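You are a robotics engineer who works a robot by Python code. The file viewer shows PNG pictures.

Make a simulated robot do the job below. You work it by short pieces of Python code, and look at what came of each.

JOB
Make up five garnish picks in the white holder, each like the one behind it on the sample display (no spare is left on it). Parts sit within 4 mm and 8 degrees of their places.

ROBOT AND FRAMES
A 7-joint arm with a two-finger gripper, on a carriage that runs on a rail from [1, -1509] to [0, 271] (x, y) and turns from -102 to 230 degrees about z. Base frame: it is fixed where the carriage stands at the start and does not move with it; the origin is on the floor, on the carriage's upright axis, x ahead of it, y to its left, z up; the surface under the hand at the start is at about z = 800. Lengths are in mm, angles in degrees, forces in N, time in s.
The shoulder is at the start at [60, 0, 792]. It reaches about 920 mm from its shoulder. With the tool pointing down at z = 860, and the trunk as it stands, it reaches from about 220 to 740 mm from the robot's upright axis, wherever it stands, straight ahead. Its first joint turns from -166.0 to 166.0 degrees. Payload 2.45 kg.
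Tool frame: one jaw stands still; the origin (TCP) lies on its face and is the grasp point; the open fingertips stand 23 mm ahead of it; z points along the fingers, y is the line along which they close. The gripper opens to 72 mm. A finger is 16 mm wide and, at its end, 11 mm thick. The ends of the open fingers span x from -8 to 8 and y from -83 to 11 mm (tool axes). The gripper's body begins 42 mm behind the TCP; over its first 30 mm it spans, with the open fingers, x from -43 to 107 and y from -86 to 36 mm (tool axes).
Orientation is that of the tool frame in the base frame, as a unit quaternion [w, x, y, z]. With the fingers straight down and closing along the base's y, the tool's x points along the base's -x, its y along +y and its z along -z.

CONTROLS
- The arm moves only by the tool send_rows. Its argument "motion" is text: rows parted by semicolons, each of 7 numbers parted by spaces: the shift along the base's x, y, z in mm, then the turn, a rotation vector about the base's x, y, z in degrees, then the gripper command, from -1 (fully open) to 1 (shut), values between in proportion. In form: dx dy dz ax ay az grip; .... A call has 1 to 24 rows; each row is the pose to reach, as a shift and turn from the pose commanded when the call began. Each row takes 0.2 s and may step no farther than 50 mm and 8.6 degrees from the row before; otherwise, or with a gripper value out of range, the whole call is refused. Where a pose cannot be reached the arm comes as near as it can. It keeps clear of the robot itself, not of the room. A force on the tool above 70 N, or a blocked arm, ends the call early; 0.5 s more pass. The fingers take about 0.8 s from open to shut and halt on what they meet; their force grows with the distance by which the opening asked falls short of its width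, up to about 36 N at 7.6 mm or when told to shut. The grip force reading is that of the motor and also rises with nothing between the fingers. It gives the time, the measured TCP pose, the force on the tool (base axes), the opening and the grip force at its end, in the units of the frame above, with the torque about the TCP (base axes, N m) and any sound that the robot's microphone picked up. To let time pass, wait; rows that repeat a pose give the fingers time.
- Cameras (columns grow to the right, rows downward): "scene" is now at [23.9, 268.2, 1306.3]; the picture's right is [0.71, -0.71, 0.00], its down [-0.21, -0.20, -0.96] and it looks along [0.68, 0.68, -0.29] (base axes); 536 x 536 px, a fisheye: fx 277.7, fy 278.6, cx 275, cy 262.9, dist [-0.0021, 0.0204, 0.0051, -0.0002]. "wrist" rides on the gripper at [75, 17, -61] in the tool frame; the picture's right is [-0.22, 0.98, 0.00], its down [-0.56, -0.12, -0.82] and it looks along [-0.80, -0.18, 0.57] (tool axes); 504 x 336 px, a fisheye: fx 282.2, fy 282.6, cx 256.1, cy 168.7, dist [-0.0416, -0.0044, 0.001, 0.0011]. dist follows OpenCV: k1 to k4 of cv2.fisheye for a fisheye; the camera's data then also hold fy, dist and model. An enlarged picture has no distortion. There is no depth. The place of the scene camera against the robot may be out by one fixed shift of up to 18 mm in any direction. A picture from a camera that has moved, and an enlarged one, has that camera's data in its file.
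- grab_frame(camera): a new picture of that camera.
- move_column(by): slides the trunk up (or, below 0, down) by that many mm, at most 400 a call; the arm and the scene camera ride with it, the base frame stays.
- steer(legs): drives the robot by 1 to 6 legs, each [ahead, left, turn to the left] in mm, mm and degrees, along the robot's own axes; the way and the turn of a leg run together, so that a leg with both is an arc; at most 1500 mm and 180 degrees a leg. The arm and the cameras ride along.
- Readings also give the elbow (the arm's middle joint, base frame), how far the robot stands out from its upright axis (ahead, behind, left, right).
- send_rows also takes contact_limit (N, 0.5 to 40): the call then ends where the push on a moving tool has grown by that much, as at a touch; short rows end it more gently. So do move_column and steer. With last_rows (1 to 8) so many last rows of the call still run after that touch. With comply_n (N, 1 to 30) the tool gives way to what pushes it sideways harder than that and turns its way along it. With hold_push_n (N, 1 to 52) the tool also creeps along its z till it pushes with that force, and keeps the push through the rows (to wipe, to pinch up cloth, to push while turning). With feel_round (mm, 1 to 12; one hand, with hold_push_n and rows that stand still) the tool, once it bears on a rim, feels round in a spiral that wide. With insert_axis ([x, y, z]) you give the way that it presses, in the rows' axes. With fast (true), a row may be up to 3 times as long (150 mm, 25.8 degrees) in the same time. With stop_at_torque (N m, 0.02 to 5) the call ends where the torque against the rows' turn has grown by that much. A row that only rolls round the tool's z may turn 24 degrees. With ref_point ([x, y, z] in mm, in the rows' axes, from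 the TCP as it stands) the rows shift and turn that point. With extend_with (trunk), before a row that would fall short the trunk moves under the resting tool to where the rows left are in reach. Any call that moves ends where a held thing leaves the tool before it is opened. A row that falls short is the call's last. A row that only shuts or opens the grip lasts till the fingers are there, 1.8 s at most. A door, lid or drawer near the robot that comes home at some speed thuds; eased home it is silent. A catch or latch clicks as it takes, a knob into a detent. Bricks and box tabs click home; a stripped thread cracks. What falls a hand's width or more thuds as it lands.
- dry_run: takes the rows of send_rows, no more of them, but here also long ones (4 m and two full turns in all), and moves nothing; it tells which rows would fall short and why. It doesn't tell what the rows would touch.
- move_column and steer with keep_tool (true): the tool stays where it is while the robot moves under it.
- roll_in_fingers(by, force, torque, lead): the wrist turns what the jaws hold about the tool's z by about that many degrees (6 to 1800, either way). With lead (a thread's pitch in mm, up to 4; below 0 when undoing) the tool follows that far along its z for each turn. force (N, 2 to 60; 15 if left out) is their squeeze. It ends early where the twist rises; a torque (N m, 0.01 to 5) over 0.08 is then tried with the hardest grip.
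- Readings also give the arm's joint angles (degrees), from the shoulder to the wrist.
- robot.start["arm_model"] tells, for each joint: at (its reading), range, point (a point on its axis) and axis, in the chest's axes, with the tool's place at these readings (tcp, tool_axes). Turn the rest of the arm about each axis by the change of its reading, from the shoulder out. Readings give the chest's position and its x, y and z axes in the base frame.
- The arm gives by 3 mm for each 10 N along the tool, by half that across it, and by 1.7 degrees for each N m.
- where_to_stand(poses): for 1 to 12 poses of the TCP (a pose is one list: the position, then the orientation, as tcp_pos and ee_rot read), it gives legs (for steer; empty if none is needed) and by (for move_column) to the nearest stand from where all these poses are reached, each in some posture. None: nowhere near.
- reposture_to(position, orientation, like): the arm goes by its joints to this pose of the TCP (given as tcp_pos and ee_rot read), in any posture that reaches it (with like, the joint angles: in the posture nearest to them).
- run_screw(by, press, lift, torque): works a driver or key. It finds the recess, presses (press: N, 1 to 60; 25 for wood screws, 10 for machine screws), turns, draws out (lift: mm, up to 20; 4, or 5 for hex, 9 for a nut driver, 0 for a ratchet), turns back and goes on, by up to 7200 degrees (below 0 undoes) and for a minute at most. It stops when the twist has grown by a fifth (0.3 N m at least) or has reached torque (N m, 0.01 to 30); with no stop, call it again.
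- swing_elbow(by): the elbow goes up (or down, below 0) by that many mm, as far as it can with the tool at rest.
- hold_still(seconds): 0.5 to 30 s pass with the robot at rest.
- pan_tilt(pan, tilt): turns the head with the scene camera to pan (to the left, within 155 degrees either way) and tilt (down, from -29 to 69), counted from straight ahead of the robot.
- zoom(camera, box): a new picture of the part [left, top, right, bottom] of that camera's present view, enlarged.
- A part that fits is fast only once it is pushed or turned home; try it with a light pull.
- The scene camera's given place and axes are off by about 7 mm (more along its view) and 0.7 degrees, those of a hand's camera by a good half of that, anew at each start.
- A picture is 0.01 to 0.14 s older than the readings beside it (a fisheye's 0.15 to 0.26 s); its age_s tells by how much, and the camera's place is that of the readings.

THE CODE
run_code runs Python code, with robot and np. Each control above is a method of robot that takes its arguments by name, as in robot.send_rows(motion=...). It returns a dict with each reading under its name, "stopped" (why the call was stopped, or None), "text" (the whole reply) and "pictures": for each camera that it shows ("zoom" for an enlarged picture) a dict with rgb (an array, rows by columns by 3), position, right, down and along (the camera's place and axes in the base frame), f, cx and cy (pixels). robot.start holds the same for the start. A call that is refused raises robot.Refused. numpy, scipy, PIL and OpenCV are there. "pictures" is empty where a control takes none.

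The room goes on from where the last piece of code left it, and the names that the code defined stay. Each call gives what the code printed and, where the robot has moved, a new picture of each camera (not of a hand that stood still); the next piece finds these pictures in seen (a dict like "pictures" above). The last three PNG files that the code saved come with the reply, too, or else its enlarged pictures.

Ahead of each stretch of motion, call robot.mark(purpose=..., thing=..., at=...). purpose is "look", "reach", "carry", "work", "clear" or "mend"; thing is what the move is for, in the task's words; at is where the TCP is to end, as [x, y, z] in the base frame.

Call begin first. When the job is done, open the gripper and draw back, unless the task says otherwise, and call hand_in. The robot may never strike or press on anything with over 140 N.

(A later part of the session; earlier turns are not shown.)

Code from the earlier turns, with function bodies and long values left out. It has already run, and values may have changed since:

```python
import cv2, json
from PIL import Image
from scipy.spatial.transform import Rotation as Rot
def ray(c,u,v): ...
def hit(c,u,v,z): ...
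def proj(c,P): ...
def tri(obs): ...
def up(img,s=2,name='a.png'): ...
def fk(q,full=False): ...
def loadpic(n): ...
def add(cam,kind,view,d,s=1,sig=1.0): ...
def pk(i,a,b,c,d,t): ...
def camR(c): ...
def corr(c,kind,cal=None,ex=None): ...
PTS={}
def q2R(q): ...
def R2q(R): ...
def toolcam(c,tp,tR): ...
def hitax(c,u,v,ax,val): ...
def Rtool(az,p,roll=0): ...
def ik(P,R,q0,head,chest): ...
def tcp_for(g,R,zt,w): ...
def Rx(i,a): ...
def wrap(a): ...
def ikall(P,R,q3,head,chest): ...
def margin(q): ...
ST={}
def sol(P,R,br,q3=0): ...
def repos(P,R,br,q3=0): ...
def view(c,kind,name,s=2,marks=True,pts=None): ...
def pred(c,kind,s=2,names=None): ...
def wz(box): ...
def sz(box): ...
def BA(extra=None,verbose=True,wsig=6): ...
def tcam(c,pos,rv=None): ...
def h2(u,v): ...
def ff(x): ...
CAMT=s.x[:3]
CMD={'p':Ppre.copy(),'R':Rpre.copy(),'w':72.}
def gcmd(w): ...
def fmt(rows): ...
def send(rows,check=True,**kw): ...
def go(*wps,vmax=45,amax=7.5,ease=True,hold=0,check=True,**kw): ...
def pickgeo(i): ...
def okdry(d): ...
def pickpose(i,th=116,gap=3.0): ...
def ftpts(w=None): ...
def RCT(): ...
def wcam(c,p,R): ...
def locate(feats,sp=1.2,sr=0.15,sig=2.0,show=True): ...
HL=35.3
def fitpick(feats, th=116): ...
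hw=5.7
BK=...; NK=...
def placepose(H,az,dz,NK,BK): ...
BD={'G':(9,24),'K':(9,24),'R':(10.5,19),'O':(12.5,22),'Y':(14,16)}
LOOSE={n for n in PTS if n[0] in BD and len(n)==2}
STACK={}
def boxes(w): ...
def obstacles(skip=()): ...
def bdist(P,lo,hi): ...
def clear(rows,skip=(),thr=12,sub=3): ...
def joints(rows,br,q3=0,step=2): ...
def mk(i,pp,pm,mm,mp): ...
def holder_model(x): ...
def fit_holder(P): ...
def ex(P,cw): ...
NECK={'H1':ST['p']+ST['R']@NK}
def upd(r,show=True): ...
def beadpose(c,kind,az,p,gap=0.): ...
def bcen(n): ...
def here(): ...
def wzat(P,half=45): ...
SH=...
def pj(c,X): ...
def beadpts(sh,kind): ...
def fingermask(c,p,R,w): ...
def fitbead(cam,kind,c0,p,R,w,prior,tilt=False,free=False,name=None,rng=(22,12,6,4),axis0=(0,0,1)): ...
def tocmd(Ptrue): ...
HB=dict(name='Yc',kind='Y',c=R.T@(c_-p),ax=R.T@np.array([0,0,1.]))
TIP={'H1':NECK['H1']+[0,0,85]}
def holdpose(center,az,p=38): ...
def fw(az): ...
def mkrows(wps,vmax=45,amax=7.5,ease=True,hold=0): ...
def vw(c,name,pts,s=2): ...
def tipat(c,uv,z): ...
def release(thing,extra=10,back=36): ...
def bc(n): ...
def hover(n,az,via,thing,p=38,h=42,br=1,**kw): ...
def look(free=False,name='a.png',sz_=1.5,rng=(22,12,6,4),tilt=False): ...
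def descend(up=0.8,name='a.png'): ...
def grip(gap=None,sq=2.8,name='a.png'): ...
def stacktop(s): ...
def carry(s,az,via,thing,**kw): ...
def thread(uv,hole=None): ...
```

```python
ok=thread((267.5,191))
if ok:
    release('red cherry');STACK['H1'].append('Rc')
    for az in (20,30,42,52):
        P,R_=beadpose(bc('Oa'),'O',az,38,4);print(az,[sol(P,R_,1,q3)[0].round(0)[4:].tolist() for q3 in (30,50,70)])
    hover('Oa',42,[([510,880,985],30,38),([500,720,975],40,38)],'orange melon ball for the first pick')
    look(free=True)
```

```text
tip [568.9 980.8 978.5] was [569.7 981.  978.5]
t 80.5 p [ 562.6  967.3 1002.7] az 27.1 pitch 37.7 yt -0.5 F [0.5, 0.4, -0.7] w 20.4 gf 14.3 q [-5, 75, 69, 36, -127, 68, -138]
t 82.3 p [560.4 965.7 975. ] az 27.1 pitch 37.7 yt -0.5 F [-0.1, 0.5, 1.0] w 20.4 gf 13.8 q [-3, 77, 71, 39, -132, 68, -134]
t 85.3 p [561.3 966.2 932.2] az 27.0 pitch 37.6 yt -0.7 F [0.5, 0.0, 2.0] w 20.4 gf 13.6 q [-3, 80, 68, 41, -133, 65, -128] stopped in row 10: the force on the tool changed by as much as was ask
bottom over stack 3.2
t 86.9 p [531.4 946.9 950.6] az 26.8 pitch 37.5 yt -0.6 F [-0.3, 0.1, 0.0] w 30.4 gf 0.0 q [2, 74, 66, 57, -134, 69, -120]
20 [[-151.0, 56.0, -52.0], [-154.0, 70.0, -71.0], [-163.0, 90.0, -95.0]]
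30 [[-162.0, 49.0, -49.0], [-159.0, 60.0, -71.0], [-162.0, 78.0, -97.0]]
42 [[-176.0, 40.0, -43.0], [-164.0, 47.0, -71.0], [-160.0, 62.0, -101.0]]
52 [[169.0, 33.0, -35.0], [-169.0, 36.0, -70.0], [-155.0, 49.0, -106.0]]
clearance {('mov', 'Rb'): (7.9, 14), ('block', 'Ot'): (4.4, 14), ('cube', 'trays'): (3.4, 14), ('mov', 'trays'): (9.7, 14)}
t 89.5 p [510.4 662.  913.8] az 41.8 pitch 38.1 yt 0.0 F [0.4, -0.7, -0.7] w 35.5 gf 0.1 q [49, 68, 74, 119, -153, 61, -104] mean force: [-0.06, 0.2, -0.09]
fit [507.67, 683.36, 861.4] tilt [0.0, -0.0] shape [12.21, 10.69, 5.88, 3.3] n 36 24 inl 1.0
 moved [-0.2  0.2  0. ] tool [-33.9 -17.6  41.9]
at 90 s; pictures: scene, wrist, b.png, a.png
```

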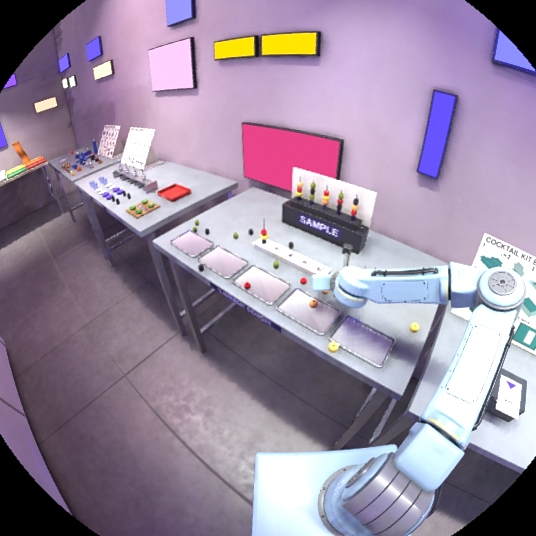

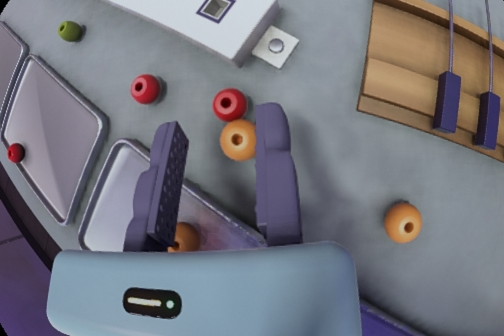

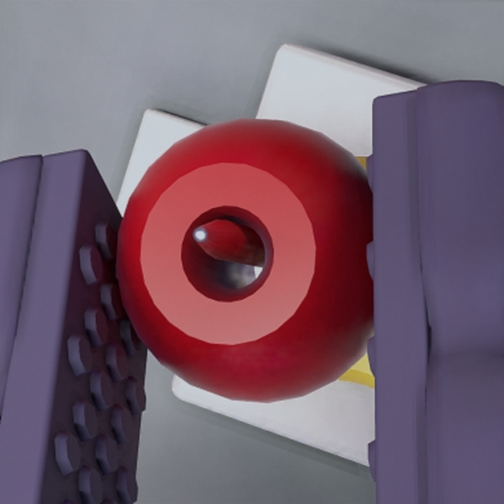

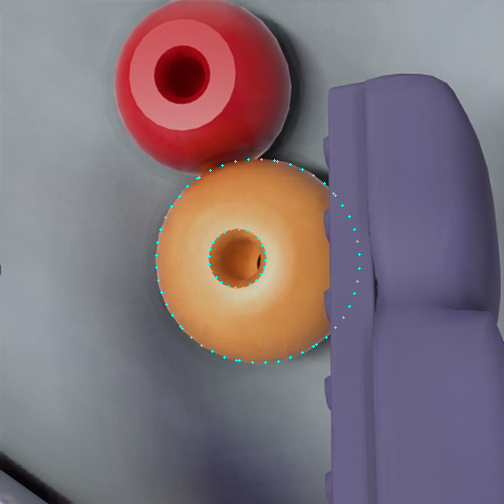

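```python
s1=sz([248,212,284,248]);Image.fromarray(s1['rgb']).save('b.png')
SH['O']=[12.2,10.7,5.9,3.3];BD['O']=(12.2,21.4)
c=descend(up=1.3,name='c.png')
p,R=here();g=R.T@(c-p)
if abs(g[1]+16.2)<2.5 and abs(g[2]-16.5)<4: grip()
```

```text
t 92.1 p [507.9 664.4 871.9] az 41.9 pitch 38.1 yt -0.1 F [0.0, 0.6, 0.5] w 35.5 gf 0.0 q [47, 72, 70, 119, -160, 63, -101] mean force: [0.46, 0.07, -0.2]
fit [508.22, 681.8, 862.47] tilt [0.0, -0.0]   n 44 24 inl 1.0
 moved [ 0.6 -1.6  1.4] tool [ -0.8 -13.6  15.3]
at 92 s; pictures: scene, wrist, b.png, c.png
```

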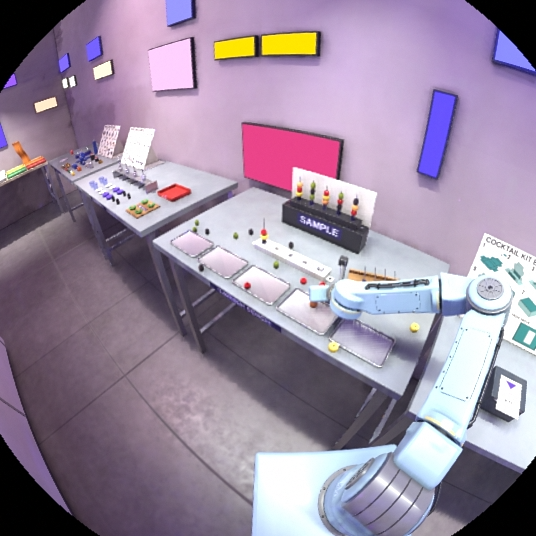

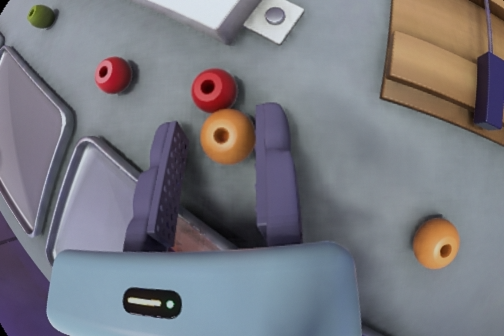

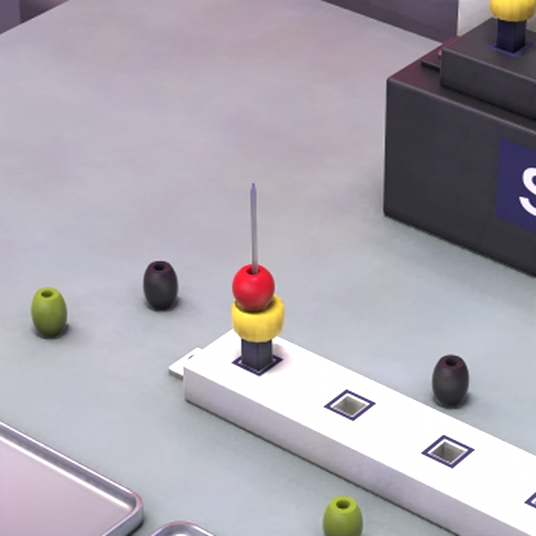

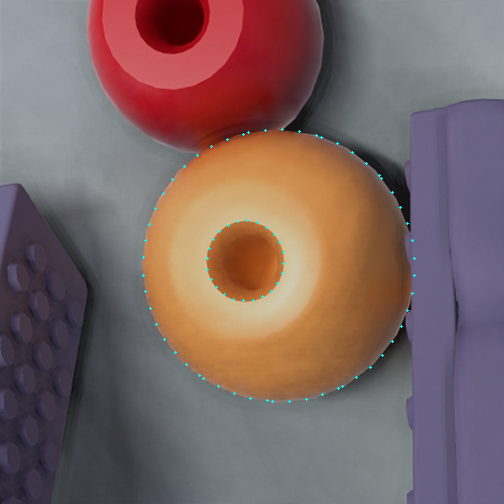

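```python
grip(1.6,name='b.png')
if np.degrees(np.arccos((ST['R']@HB['ax'])[2]))<6:
    carry('H1',27,[([500,720,1000],38,38),([525,880,1015],29,38)],'orange melon ball onto the first pick')
```

```text
t 93.9 p [507.7 665.5 870.9] az 41.9 pitch 38.1 yt -0.1 F [-0.9, -0.1, 0.2] w 22.7 gf 7.4 q [47, 72, 70, 119, -160, 63, -101] mean force: [-0.26, 0.01, 0.11]
fit [509.36, 681.39, 862.93] tilt [0.3, 0.7]   n 27 24 inl 1.0
 in hand [  0.1 -11.3  14.9] axis in tool [0.791, 0.011, -0.612] tilt 0.8
clearance {('mov', 'Rb'): (4.6, 0), ('block', 'Ot'): (10.3, 0), ('cube', 'trays'): (9.4, 0)}
clearance {('mov', 'Rb'): (4.6, 0), ('block', 'Ot'): (10.3, 0), ('cube', 'trays'): (9.4, 0)}
t 96.9 p [ 544.3  955.8 1007.5] az 27.0 pitch 38.1 yt 0.4 F [-0.3, -0.9, -0.3] w 22.7 gf 7.7 q [-2, 72, 66, 46, -127, 71, -132] mean force: [0.15, -0.06, -0.91]
predicted tip, hole [(272, 178), (219, 370)]
at 97 s; pictures: scene, wrist, b.png, a.png
```

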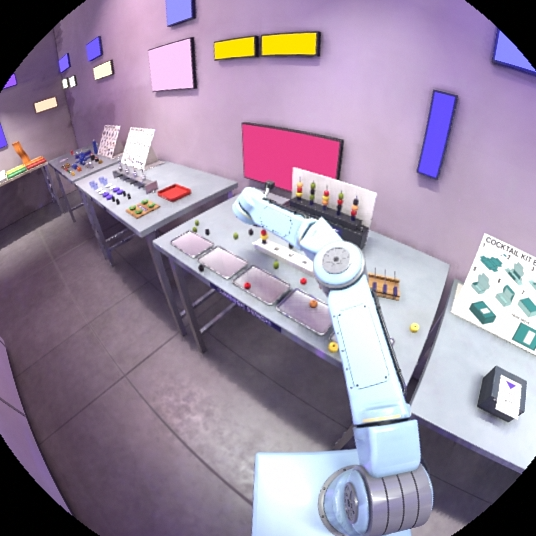

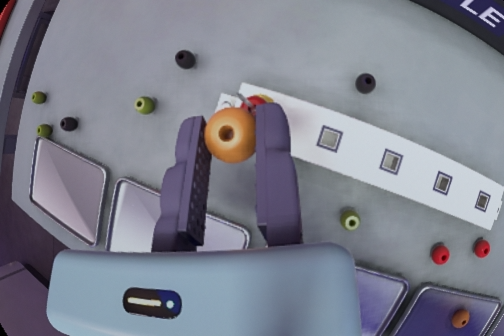

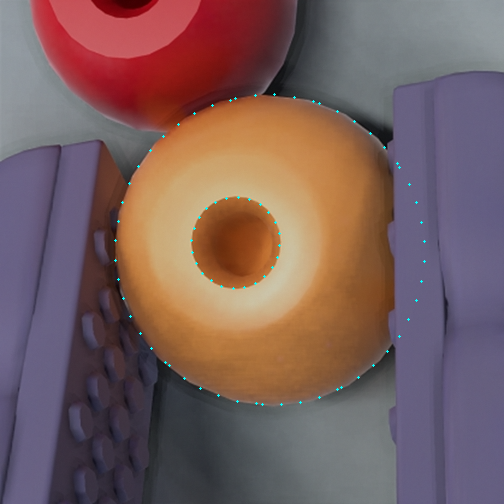

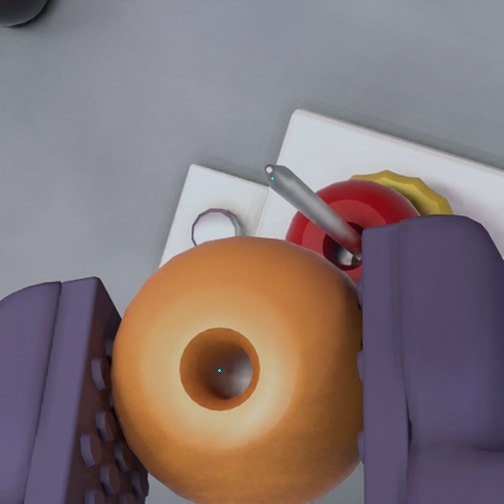

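```python
SH['O']=[11.95,10.7,5.8,3.25];BD['O']=(12,21.4);SH['Y'][1]=8.5;SH['R'][1]=9.2
ok=thread((269,169))
if ok:
    release('orange melon ball',back=40);STACK['H1'].append('Oa')
def fkw(q):
    p,R=fk(q);Rc=Rot.from_euler('z',ST['head'],degrees=True).as_matrix();return ST['chest']+Rc@p,Rc@R
def jpath(q0,q1,n=16,w=30,show=True):
    rows=[fkw(q0+(q1-q0)*t)+(w,) for t in np.arange(1,n+1)/n]
    if show: print('joint path',[r[0].round(0).astype(int).tolist() for r in rows[1::2]])
    return rows
Pg,Rg=pickpose(2);Ppre=Pg+[-8,-3,60];Rpre=Rtool(20,108)
q1,e=sol(Ppre,Rpre,-1);print(Pg,q1.round(0),e)
clear(jpath(ST['q'],q1),thr=40)
```

```text
tip [569.7 981.4 978.5] was [568.9 980.8 978.5]
t 98.2 p [ 563.7  966.6 1004.2] az 26.8 pitch 38.0 yt 0.5 F [1.0, 1.0, -1.0] w 22.7 gf 7.3 q [-6, 75, 67, 34, -124, 68, -139]
t 100.1 p [563.2 966.2 971.1] az 26.8 pitch 38.0 yt 0.5 F [0.6, 0.4, -0.3] w 22.7 gf 6.8 q [-4, 78, 68, 37, -129, 67, -135]
t 102.0 p [565.6 964.5 950.2] az 26.8 pitch 38.0 yt 0.5 F [-0.9, 1.2, 1.7] w 22.7 gf 7.0 q [-4, 79, 67, 38, -129, 66, -132] stopped in row 5: the force on the tool changed by as much as was aske
bottom over stack 1.4
t 103.4 p [531.1 943.5 969.4] az 26.8 pitch 38.0 yt 0.5 F [0.4, 0.2, -1.1] w 32.5 gf 0.0 q [2, 72, 64, 57, -131, 70, -122]
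[620.6 589.6 885. ] [  11.   59.    0.   49. -143. -109.   41.] 1.4836567898030567e-13
joint path [[568, 960, 989], [585, 967, 1000], [590, 959, 996], [589, 931, 978], [589, 877, 952], [594, 799, 930], [603, 699, 925], [613, 587, 945]]
clearance {('fix', 'H1b'): (25.2, 0), ('mov', 'H1'): (5.3, 6), ('fix', 'H1'): (13.9, 1), ('fix', 'holder'): (22.9, 12), ('cam', 'disp'): (13.8, 14), ('mov', 'holder'): (38.3, 13), ('brk', 'disp'): (40.0, 14)}
at 103 s; pictures: scene, wrist, b.png
```

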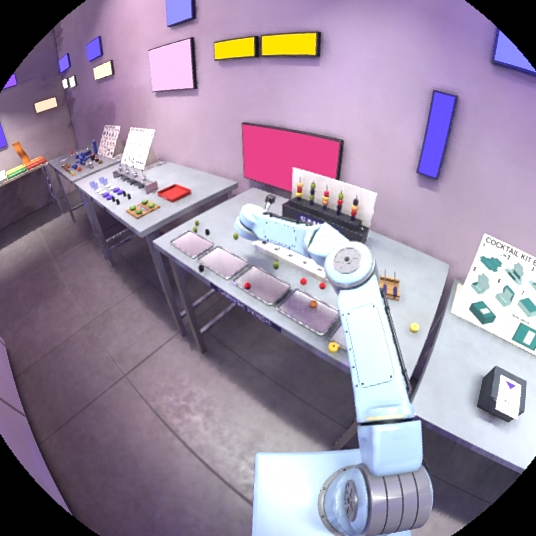

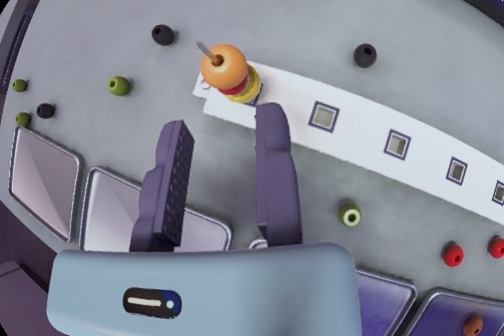

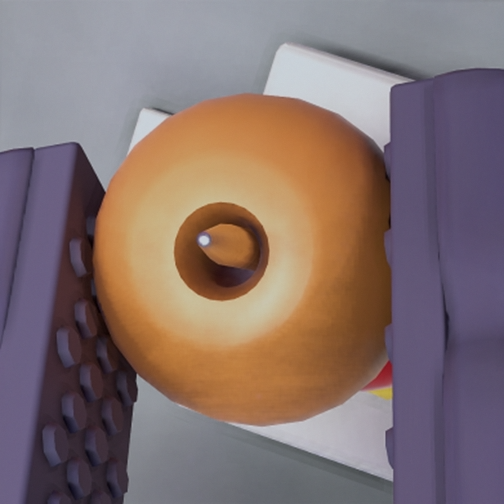

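```python
def tryjp(Pm,Rm,q3,q1,w=22,br=1,thr=60):
    qm,e=sol(Pm,Rm,br,q3);sv=dict(CMD);CMD.update(p=np.array(Pm,float),R=Rm,w=w)
    print('from',qm.round(0),e.round(1));clear(jpath(qm,q1,w=w),thr=thr);CMD.update(sv)
Ppre=Pg+[-14,-5,70];Rpre=Rtool(20,104);q1,e=sol(Ppre,Rpre,-1)
tryjp([490,740,1020],Rtool(45,45),64,q1)
tryjp([510,720,1010],Rtool(55,50),64,q1)
```

```text
from [  34.   46.   64.  104. -109.   42. -115.] 0.0
joint path [[527, 767, 1022], [551, 783, 1019], [566, 786, 1009], [573, 775, 992], [577, 749, 970], [583, 706, 951], [593, 649, 943], [607, 585, 955]]
clearance {('cam', 'disp'): (34.8, 12), ('fix', 'holder'): (49.2, 11), ('mov', 'holder'): (59.3, 13)}
from [  38.   47.   64.  101.  -88.   35. -142.] 0.0
joint path [[555, 745, 1018], [582, 763, 1023], [593, 770, 1019], [593, 766, 1004], [589, 745, 981], [587, 706, 958], [593, 650, 945], [607, 585, 955]]
clearance {('cam', 'disp'): (31.5, 12), ('fix', 'holder'): (54.8, 12), ('brk', 'disp'): (59.7, 12)}
at 103 s; pictures: none, as the robot has not moved
```

```python
def pickpose(i,th=116,gap=3.0):
    b,n,t,az=pickgeo(i);nd=np.array([np.cos(np.radians(az)),np.sin(np.radians(az)),0])
    g=n-5*nd;g[2]=PZ-6;Rg=Rtool(az,th);return tcp_for(g,Rg,17,12+2*gap)+[0,0,3.5],Rg
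PZ=874.3
def toRack(i,mid,Rm,via=()):
    Pg,Rg=pickpose(i);Ppre=Pg+[-14,-5,66];Rpre=Rtool(20,104)
    robot.mark(purpose='reach',thing='next pick in the rack',at=Pg.tolist())
    if mid is not None:
        rows=mkrows([(np.array(v[0],float),Rtool(*v[1:]),20) for v in via]+[(np.array(mid,float),Rm,20)]);clear(rows,thr=20);send(rows)
    repos(Ppre,Rpre,-1);CMD.update(p=Ppre,R=Rpre)
    go((Pg+[0,0,19],Rg,20),vmax=22,amax=5,hold=2)
    a=wz([190,40,310,160]);HB['pic']=a
    print(vw(a,'a.png',[PTS['P%d_%s'%(i,k)] for k in ('nl','nr','bl','br')]))
print(PTS['P2_nl'])
toRack(2,[495,735,1015],Rtool(45,45))
```

```text
[613.2 602.5 875.7]
clearance {}
t 105.5 p [ 492.4  735.2 1014. ] az 44.9 pitch 44.7 yt 0.0 F [-0.3, 0.8, 0.2] w 20.5 gf 0.0 q [40, 59, 80, 105, -122, 60, -124]
like [  11.   55.    0.   56. -148. -100.   36.] 0.0
t 110.9 p [605.8 584.3 952.3] az 19.8 pitch 104.0 yt -0.2 F [-0.2, -0.2, -0.6] w 20.5 gf 0.1 q [11, 55, -1, 57, -147, -99, 36]
t 112.4 p [620.6 589.7 907.1] az 20.5 pitch 115.8 yt 0.2 F [-0.7, 0.7, -0.4] w 20.5 gf 0.0 q [12, 70, 0, 33, -132, -128, 51] mean force: [-0.35, 0.29, 0.43]
[(280, 517), (473, 480), (434, 711), (582, 687)]
at 112 s; pictures: scene, wrist, a.png
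```

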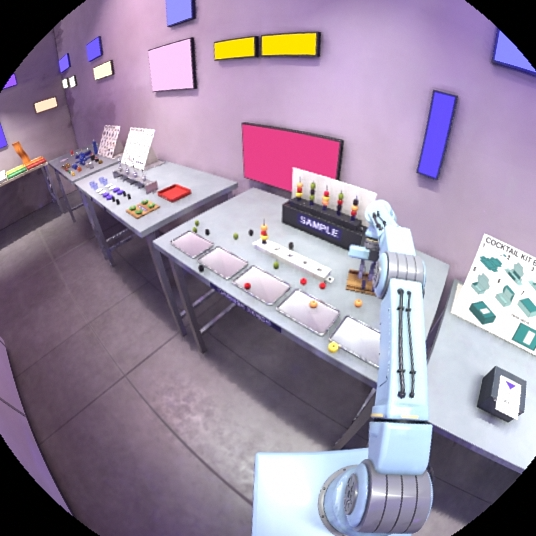

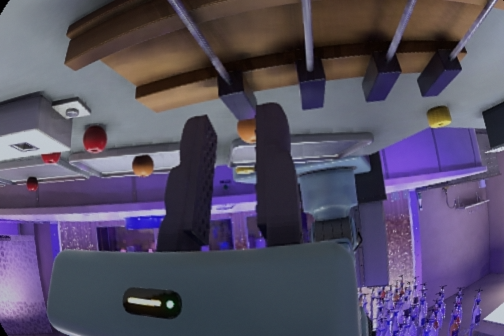

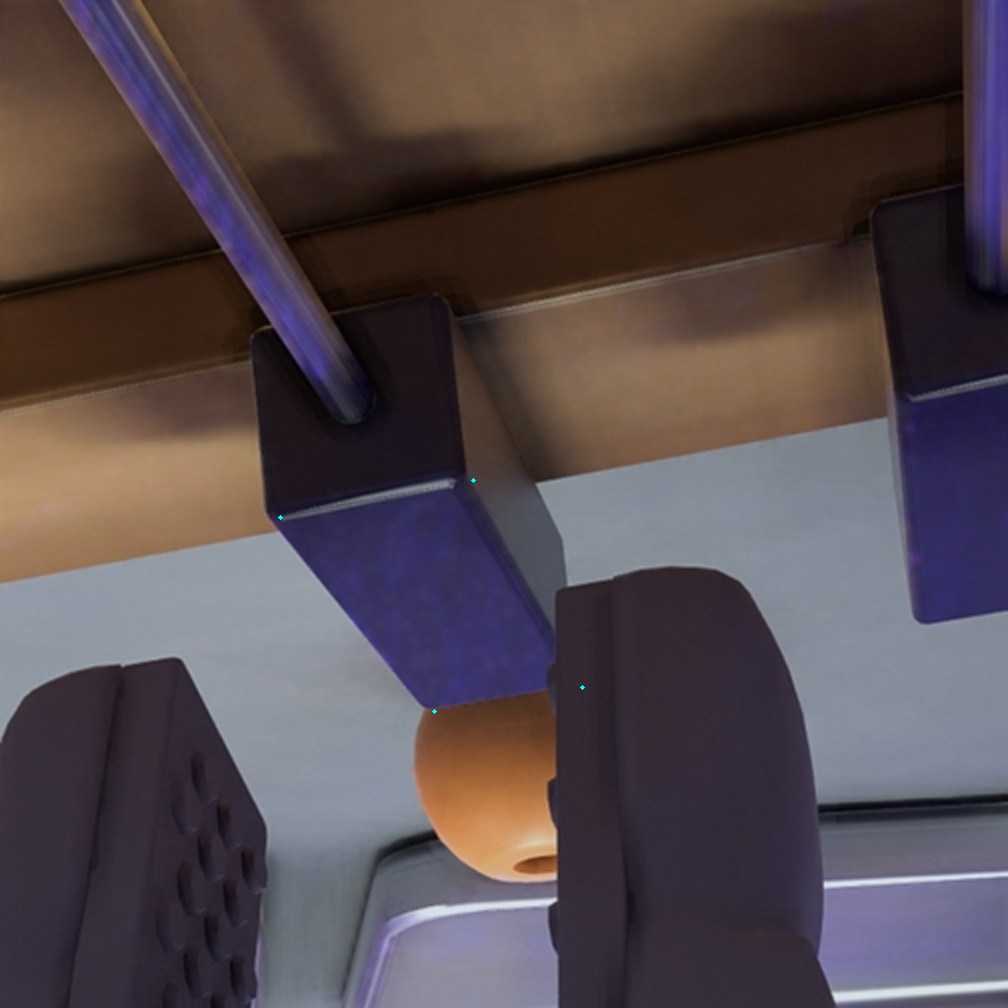

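```python
def takepick(i,dy=0.,dz=0.):
    Pg,Rg=pickpose(i);yv=Rg[:,1];P0=Pg+yv*dy+[0,0,dz];h=CMD['p'][2]-P0[2]
    send([(P0+[0,0,z*h],Rg,20) for z in (.75,.5,.28,.13,.04,0,0)],contact_limit=3)
    Pc=CMD['p']-yv*2.9+[0,0,.3]
    send([(Pc,Rg,15),(Pc,Rg,12),(Pc,Rg,4),(Pc,Rg,4),(Pc,Rg,4)],check=False)
    a=wz([190,50,310,170]);HB['pic']=a;c=tcam(a,CAMT);im=cv2.resize(np.ascontiguousarray(a['rgb'][200:480,110:390]),None,fx=2,fy=2,interpolation=cv2.INTER_CUBIC)
    im=np.clip(im*1.7,0,255).astype(np.uint8);Image.fromarray(im).save('a.png')
    print('first pick was',[tuple(((proj(c,NK+BK@m)+.5)*2-.5-[220,400]).round().astype(int).tolist()) for m in ([0,0,0],[hw,-hw,0],[hw,hw,0],[-hw,hw,0],[hw,-hw,-HL])])
def refit(L):
    ms=([0,0,0],[hw,-hw,0],[hw,hw,0],[-hw,hw,0],[hw,-hw,-HL])
    return fitpick([(HB['pic'],[(m,(uv[0]+220,uv[1]+400),3) for m,uv in zip(ms,L) if uv])])
takepick(2,dy=-0.5,dz=0.5)
```

```text
t 114.0 p [620.9 589.6 888.7] az 20.5 pitch 115.8 yt 0.2 F [-0.3, 0.1, -0.8] w 20.5 gf 0.1 q [11, 71, -1, 35, -134, -124, 48]
t 115.6 p [619.7 593.9 887.2] az 20.5 pitch 116.1 yt -0.0 F [0.3, -0.7, 0.3] w 10.8 gf 32.8 q [11, 72, -1, 34, -133, -125, 50] mean force: [0.03, 0.06, 0.27]
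first pick was [(227, 224), (133, 344), (342, 311), (320, 105), (282, 474)]
at 116 s; pictures: scene, wrist, a.png
```

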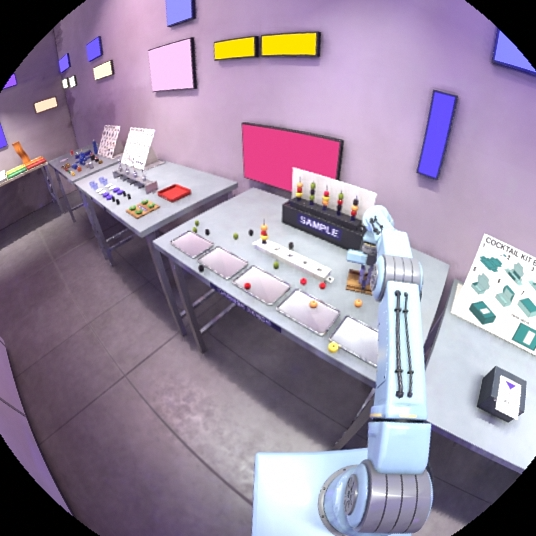

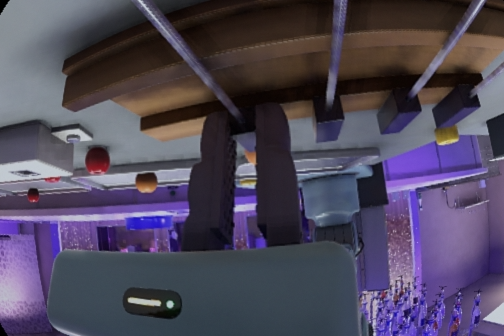

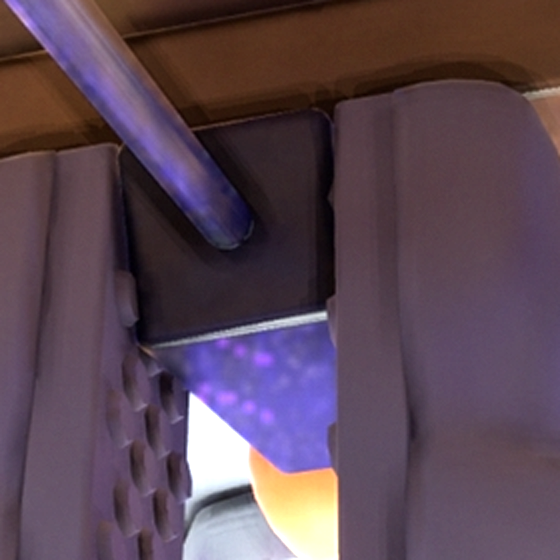

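```python
NK,BK=refit([(225,222),(138,347),(338,312),(325,108),(286,473)])
HX2=np.array([569.6,861.2,874.3,0,60,9.2,24.3,29.3]);PTS.update(holder_model(HX2))
Ph,Rh=placepose(PTS['H4'],90,9,NK,BK);Rg=CMD['R']
rows=mkrows([(CMD['p']+[-4,-1,30],Rg,4),(np.array([595,630,985]),Rtool(35,90),4),(np.array([578,725,985]),Rtool(70,48),4),(Ph+[0,-4,35],Rh,4),(Ph,Rh,4)],vmax=40,amax=7.8,hold=2)
Pe=placepose(PTS['H4'],90,-16,NK,BK)[0]
print(len(rows));joints(rows,-1,step=4);clear(rows+[(Pe,Rh,4)])
robot.mark(purpose='carry',thing='second pick to the fourth socket',at=Pe.tolist())
send(rows)
def sockview(i,box=[170,20,350,200]):
    a=wz(box);HB['pic']=a;names=[n for n in PTS if n[0] in 'MC' and n[1] in '12345_']
    cc=wcam(a,*here());o={n:tuple(((proj(cc,PTS[n])+.5)*2-.5).round().astype(int).tolist()) for n in names};o={n:v for n,v in o.items() if 0<min(v) and max(v)<1008}
    vw(a,'a.png',[PTS[n] for n in o]);print(o)
sockview(4)
```

```text
neck [6.33, -5.68, 16.42] rot [-0.13, 0.3, -0.16] res [-0.5 -0.3  0.2 -0.3  0.6  0.6 -0.5 -0.3  1.   0.  -0.4 -0.4 -0.5  0.2] e2 [ 0.  1. -0.]
21
0 [  11.   70.    0.   34. -132. -127.   51.] 0.0
4 [   7.   50.    0.   62. -155.  -86.   22.] 0.0
8 [   5.   42.    0.   78. -152.  -49.  -16.] 0.0
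12 [   6.   42.    0.   86. -108.  -36.  -81.] 0.0
16 [   7.   54.    0.   79.  -75.  -59. -109.] 0.0
20 [   6.   56.    0.   78.  -74.  -59. -111.] 0.0
20 [   6.   56.    0.   78.  -74.  -59. -111.] 0.0
clearance {('wrist', 'disp'): (9.0, 0), ('fix', 'holder'): (3.5, 21), ('mov', 'holder'): (3.6, 21), ('cube', 'holder'): (0.9, 21)}
t 120.0 p [574.7 783.9 920. ] az 90.0 pitch 26.2 yt -0.2 F [0.0, -0.5, -0.4] w 10.8 gf 32.1 q [29, 64, 43, 78, -120, -30, -107] mean force: [-0.22, 0.08, -0.2]
{'M3_mm': (394, 345), 'M3_mp': (381, 212), 'M3_pm': (539, 315), 'M3_pp': (523, 180), 'M4_mm': (440, 816), 'M4_mp': (425, 665), 'M4_pm': (595, 794), 'M4_pp': (577, 641)}
at 120 s; pictures: scene, wrist, a.png
```

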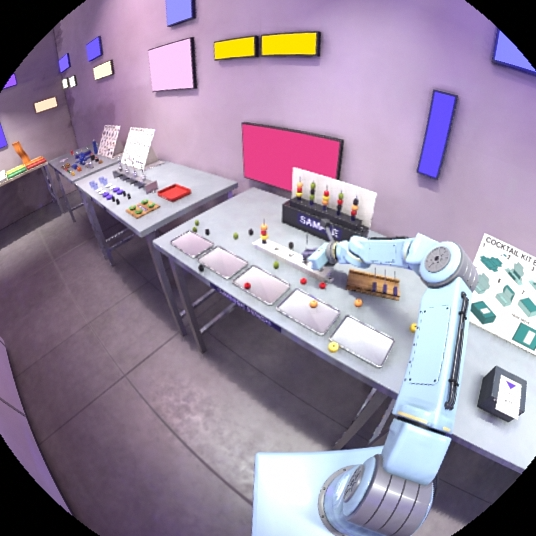

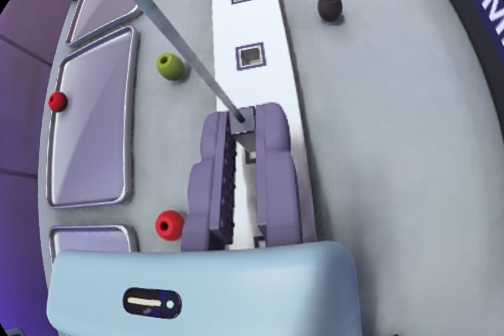

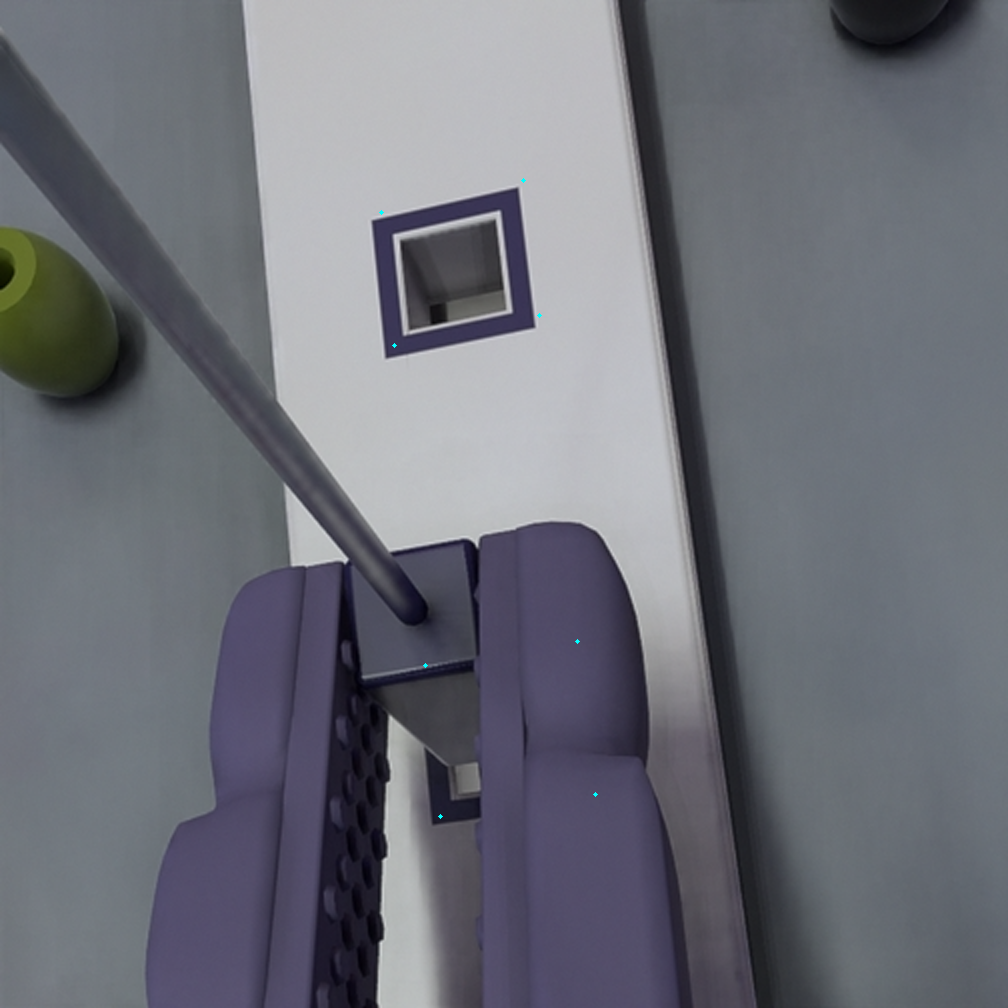

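```python
HX2[5]=9.45;PTS.update(holder_model(HX2))
def insert(i,d):
    s='H%d'%i;p,R=locate([(HB['pic'],d)],sp=1.2,sig=1.5);e=p+R@(NK-HL*BK[:,2])-PTS[s];print('butt-socket',e.round(2).tolist())
    P0=CMD['p']-e;R0=CMD['R']
    r=send([(P0+[0,0,z],R0,4) for z in (5.5,3,1.5,0,-2,-5,-8,-11,-13.5,-15.5,-17,-18.5)],contact_limit=3,check=False)
    n=ST['p']+ST['R']@NK;print('neck',n,'torque',r['ft_torque']);a=wz([190,70,310,190]);vw(a,'a.png',[],s=1)
    return n[2]<896.5
ok=insert(4,dict(M3_mp=(372,221),M3_pp=(518,187),M3_pm=(535,326),M3_mm=(386,358),M4_mm=(433,825)));print(ok)
```

```text
true-cmd [0.64, 0.76, 0.55] rot [0.15, -0.03, -0.08] res [ 0.5 -0.5  0.1  0.2 -0.2  0.2  0.2 -0.7 -0.3  0.5]
butt-socket [0.68, 0.87, 9.6]
t 121.7 p [573.8 782.1 911. ] az 90.1 pitch 26.2 yt -0.2 F [0.5, 1.7, -0.3] w 10.8 gf 32.6 q [29, 65, 43, 79, -120, -29, -108] stopped in row 6: the force on the tool changed by as much as was aske
neck [568.1 799.6 909.5] torque [0.03, -0.01, 0.0]
False
at 122 s; pictures: scene, wrist, a.png
```

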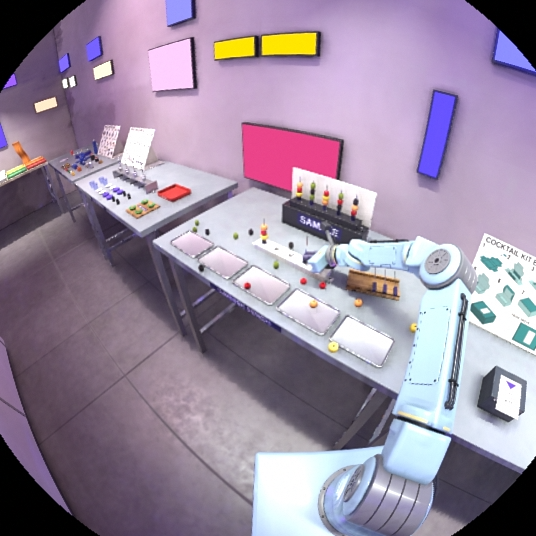

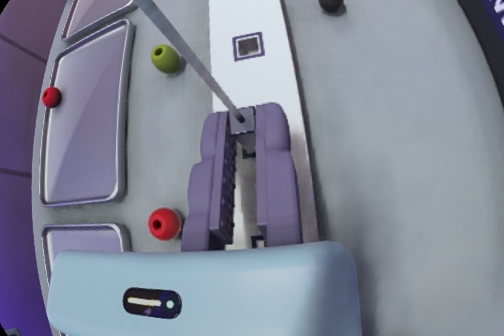

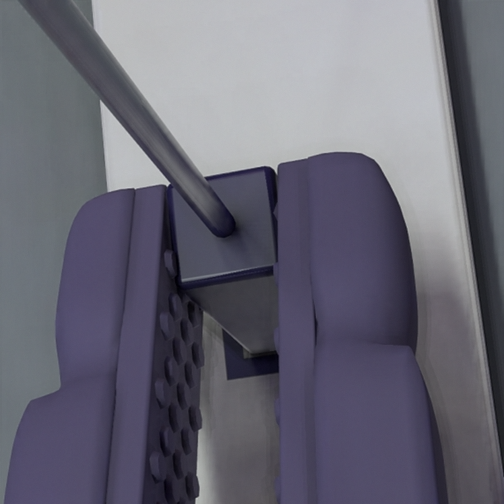

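```python
def reinsert(dx,dy):
    P0=CMD['p']+[dx,dy,0];R0=CMD['R']
    r=send([(P0+[0,0,z],R0,4) for z in (.6,.6,-1.5,-4,-7,-10,-13,-15,-17,-18.5)],contact_limit=4,check=False)
    n=ST['p']+ST['R']@NK;print('neck',n,'torque',r['ft_torque']);a=wz([190,70,310,190]);vw(a,'a.png',[],s=1)
    return n[2]<896.5
print(reinsert(1.3,1.0))
```

```text
t 123.2 p [575.5 783.6 912.3] az 90.3 pitch 26.1 yt -0.4 F [-1.0, -0.3, 0.9] w 10.8 gf 32.0 q [29, 65, 43, 78, -120, -30, -108] stopped in row 5: the force on the tool changed by as much as was aske
neck [569.7 801.1 910.8] torque [0.0, 0.05, 0.02]
False
at 123 s; pictures: scene, wrist, a.png
```

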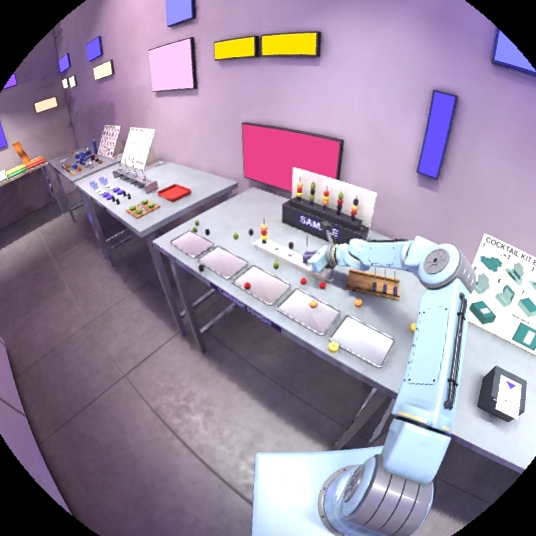

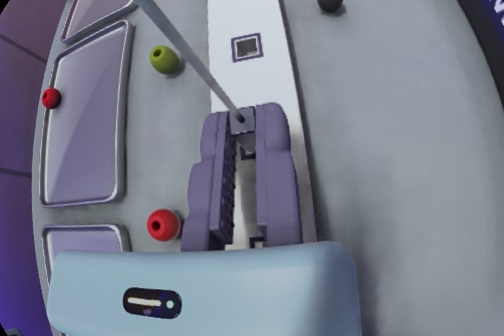

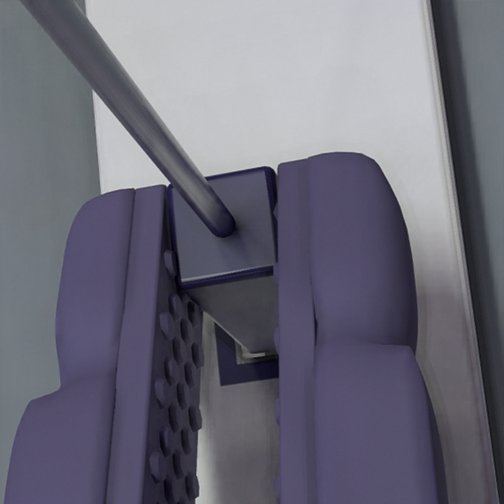

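```python
def feel():
    R0=CMD['R'];P0=CMD['p']+[-.3,-.3,0]
    r=upd(robot.send_rows(motion=fmt([(P0,R0,4)]*2),hold_push_n=5,feel_round=2,insert_axis=[0,0,-1]));print([l for l in r['text'].split('\n')][-3:])
    CMD.update(p=ST['p'].copy(),R=ST['R'].copy())
    n=ST['p']+ST['R']@NK;print('neck',n,'torque',r['ft_torque']);a=wz([190,70,310,190]);vw(a,'a.png',[],s=1)
    return n[2]<896.5
robot.mark(purpose='work',thing='second pick into its socket',at=Pe.tolist())
print(feel())
```

```text
t 127.0 p [576.1 783.1 896.1] az 89.8 pitch 25.2 yt 0.3 F [-0.4, 0.8, 2.7] w 10.8 gf 32.2 q [30, 68, 45, 79, -118, -28, -113] mean force: [-0.8, 0.26, 1.99] the tool went since the first touch: [-0.7, -0.6, -15.3] stopped in row 2: it sank and bears again, or is held from two sides; 
['chest axes: [[0.7945, 0.6072, 0.0002], [-0.6072, 0.7945, 0.0], [-0.0002, -0.0001, 1.0]]', 'head pan, tilt: [0.1, 40.1]', 'stopped in row 2: it sank and bears again, or is held from two sides; the commanded pose is now the measured one']
neck [570.5 800.7 894.8] torque [-0.01, 0.0, 0.0]
True
at 127 s; pictures: scene, wrist, a.png
```

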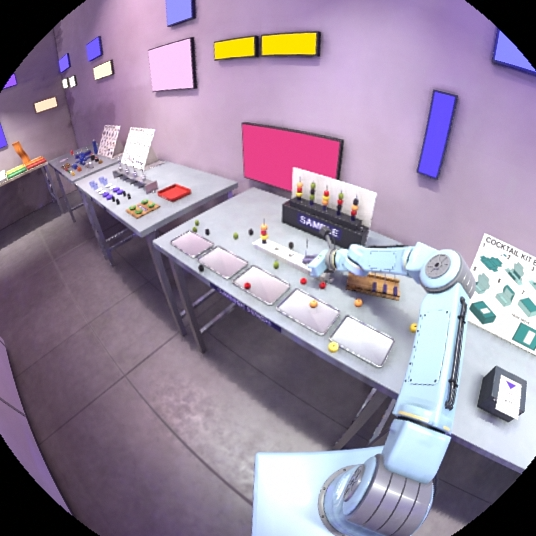

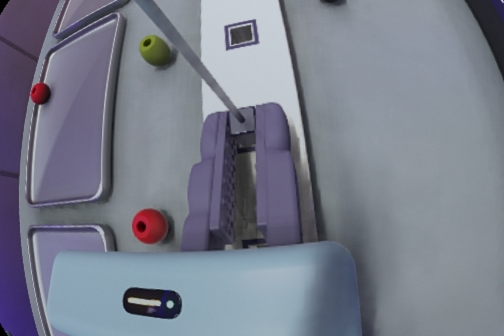

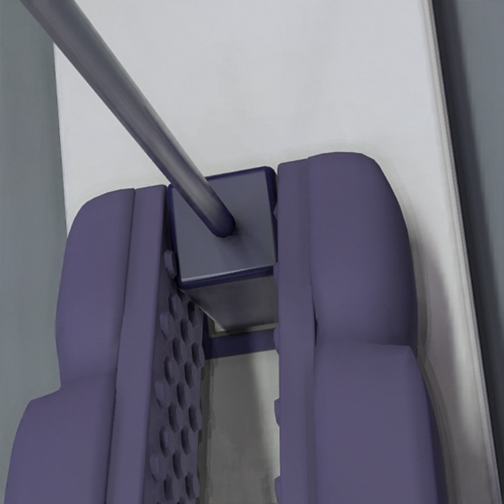

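```python
NECK['H4']=np.array([569.7,801.1,893.8]);TIP['H4']=NECK['H4']+[0,0,84.7];STACK['H4']=[]
release('second pick',extra=11,back=36)
for az,p_ in ((15,50),(20,50),(25,51)):
    Pb,R_=beadpose(bc('K1'),'K',az,p_,4.5);sv=dict(CMD);CMD.update(p=Pb+[0,0,150],R=R_,w=28)
    print(az,sol(Pb,R_,1,45),sol(Pb+[0,0,140],R_,1,45)[1]);clear([(Pb+[0,0,75],R_,28),(Pb,R_,28)],skip=('K1','table'),thr=25,sub=10);CMD.update(sv)
```

```text
t 128.4 p [580.5 747.4 913.3] az 89.9 pitch 25.1 yt 0.2 F [-0.5, 0.0, 0.3] w 22.0 gf 0.1 q [34, 64, 45, 83, -118, -30, -112]
15 (array([  -2.8,   79.6,   45. ,   31.1,  -98. ,   63.4, -134.9]), np.float64(2.8563464471519893e-13)) 4.601004360497263
clearance {('block', 'H1'): (16.2, 1), ('block', 'H1b'): (4.6, 1), ('wrist', 'H4'): (16.7, 1), ('mov', 'holder'): (10.8, 1), ('cube', 'holder'): (4.9, 1), ('fix', 'holder'): (16.1, 1), ('block', 'holder'): (19.0, 1), ('ring', 'H4'): (22.6, 1)}
20 (array([  -0.7,   78.3,   45. ,   35.3,  -95.9,   59. , -136.5]), np.float64(1.449228509952941e-13)) 1.2710574864626038e-13
clearance {('ring', 'H4'): (15.9, 1), ('block', 'H1'): (19.4, 1), ('wrist', 'H4'): (8.8, 1), ('block', 'H1b'): (8.7, 1), ('mov', 'holder'): (10.8, 1), ('cube', 'holder'): (4.9, 1), ('fix', 'holder'): (17.5, 1), ('block', 'holder'): (19.0, 1)}
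25 (array([   0.5,   77.7,   45. ,   36.4,  -91.3,   55.9, -142. ]), np.float64(4.0194366942304644e-14)) 1.7045918749970326e-12
clearance {('ring', 'H4'): (11.3, 1), ('block', 'H1'): (21.8, 1), ('wrist', 'H4'): (0.3, 1), ('block', 'H1b'): (11.3, 1), ('mov', 'holder'): (10.9, 1), ('cube', 'holder'): (6.1, 1), ('fix', 'holder'): (19.8, 1), ('block', 'holder'): (20.0, 1)}
at 128 s; pictures: scene, wrist
```

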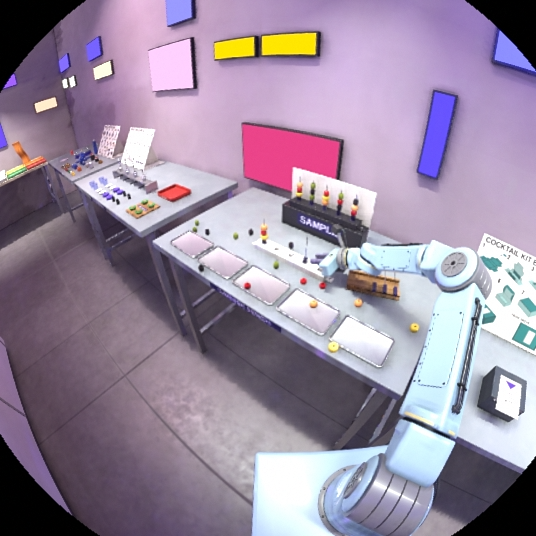

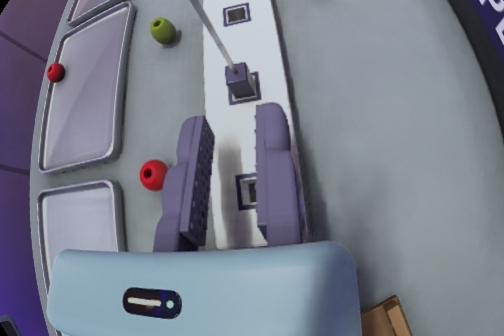

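```python
Pb,R_=beadpose(bc('K1'),'K',20,50,4.5)
Pt=np.array([590,872,1015.]);Rt_=Rtool(20,48)
for q3 in (15,45):
    q1,e=sol(Pt,Rt_,1,q3);print(q1.round(0),e);tryjp([550,715,1010],Rtool(75,35),45,q1,br=-1,w=28)
rows=mkrows([(np.array([570,725,975]),Rtool(85,28),28),(np.array([530,740,1030]),Rtool(60,38),28),(np.array([545,830,1035]),Rtool(28,46),28),(Pt,Rt_,28)],vmax=35,amax=6)
print(len(rows));clear(rows,thr=40);print(robot.dry_run(motion=fmt(rows))['text'])
for r_ in rows[::2]: print([o.round(0)[4:].tolist() for o in ikall(r_[0],r_[1],45,ST['head'],ST['chest'])[0]])
```

```text
[  -8.   56.   15.   51.  -62.   52. -138.] 2.360884497795176e-13
from [  36.   45.   45.   97. -127.  -14.  -92.] 0.0
joint path [[587, 738, 1015], [617, 757, 1018], [639, 773, 1019], [650, 788, 1019], [652, 804, 1019], [642, 823, 1017], [621, 846, 1016], [590, 872, 1015]]
clearance {('mov', 'H4'): (24.6, 3), ('fix', 'H4'): (55.8, 1), ('block', 'H4'): (41.3, 7), ('cube', 'H4'): (32.1, 11), ('ring', 'H4'): (46.6, 9)}
[   3.   61.   45.   51.  -94.   65. -134.] 3.310732684753416e-12
from [  36.   45.   45.   97. -127.  -14.  -92.] 0.0
joint path [[581, 747, 1025], [606, 774, 1038], [624, 795, 1046], [635, 814, 1049], [637, 830, 1046], [630, 844, 1039], [615, 858, 1028], [590, 872, 1015]]
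clearance {('fix', 'H4'): (50.3, 2), ('mov', 'H4'): (31.7, 2), ('cube', 'H4'): (45.8, 13), ('block', 'H4'): (56.2, 15)}
17
clearance {('fix', 'H4'): (31.4, 0), ('fix', 'holder'): (28.3, 0), ('mov', 'H4'): (31.6, 0), ('mov', 'holder'): (28.1, 0), ('cube', 'holder'): (32.6, 0)}
every row is in reach
[[-118.0, -29.0, -111.0], [47.0, 29.0, 54.0]]
[[-117.0, -25.0, -108.0], [51.0, 25.0, 60.0]]
[[-110.0, -11.0, -110.0], [65.0, 11.0, 64.0]]
[[97.0, -2.0, 51.0], [-85.0, 2.0, -130.0]]
[[95.0, -17.0, 70.0], [-94.0, 17.0, -119.0]]
[[104.0, -33.0, 78.0], [-93.0, 33.0, -119.0]]
[[113.0, -50.0, 85.0], [-94.0, 50.0, -121.0]]
[[119.0, -61.0, 83.0], [-94.0, 61.0, -130.0]]
[[121.0, -65.0, 81.0], [-94.0, 65.0, -134.0]]
at 128 s; pictures: scene, wrist
```

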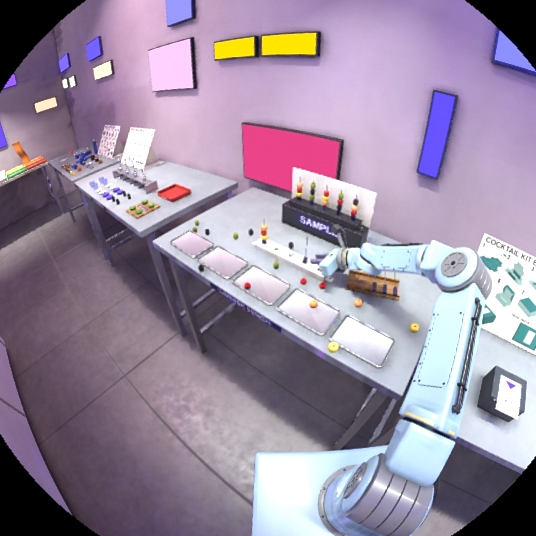

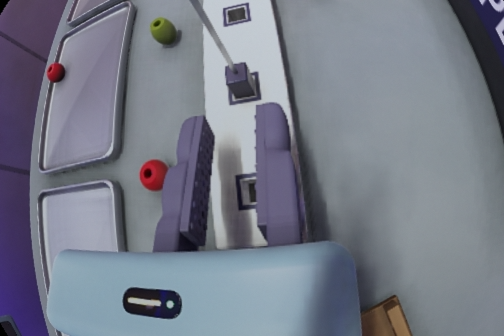

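```python
robot.mark(purpose='reach',thing='black olive for the fourth pick',at=Pb.tolist())
rows=mkrows([(np.array([570,725,975]),Rtool(85,28),28),(np.array([530,740,1030]),Rtool(60,38),28),(np.array([545,830,1035]),Rtool(28,46),28),(Pb+[-15,-5,135],Rtool(20,49),28),(Pb+[0,0,95],R_,28),(Pb+[0,0,62],R_,28)],vmax=35,amax=6,hold=2)
print(len(rows));clear(rows,thr=30);send(rows);HB.update(name='K1',kind='K',az=20,p=50)
look(free=True)
s1=sz([255,195,345,285]);up(s1['rgb'],1.5,'b.png')
```

```text
22
clearance {('fix', 'holder'): (28.3, 0), ('mov', 'holder'): (28.1, 0), ('block', 'H1'): (19.4, 21), ('ring', 'H4'): (19.8, 21), ('wrist', 'H4'): (22.4, 19)}
t 133.2 p [626.2 888.4 934.7] az 20.0 pitch 49.8 yt 0.1 F [0.0, 0.3, 0.1] w 28.0 gf 0.0 q [-24, 76, -58, 34, -122, -54, 34] mean force: [-0.22, -0.39, -0.02]
fit [631.96, 903.31, 862.4] tilt [-0.0, -0.0] shape [7.26, 12.44, 6.36, 3.22] n 26 16 inl 0.93
 moved [ 0.  -1.2  0. ] tool [-39.5 -12.3  62.5]
at 133 s; pictures: scene, wrist, a.png, b.png
```

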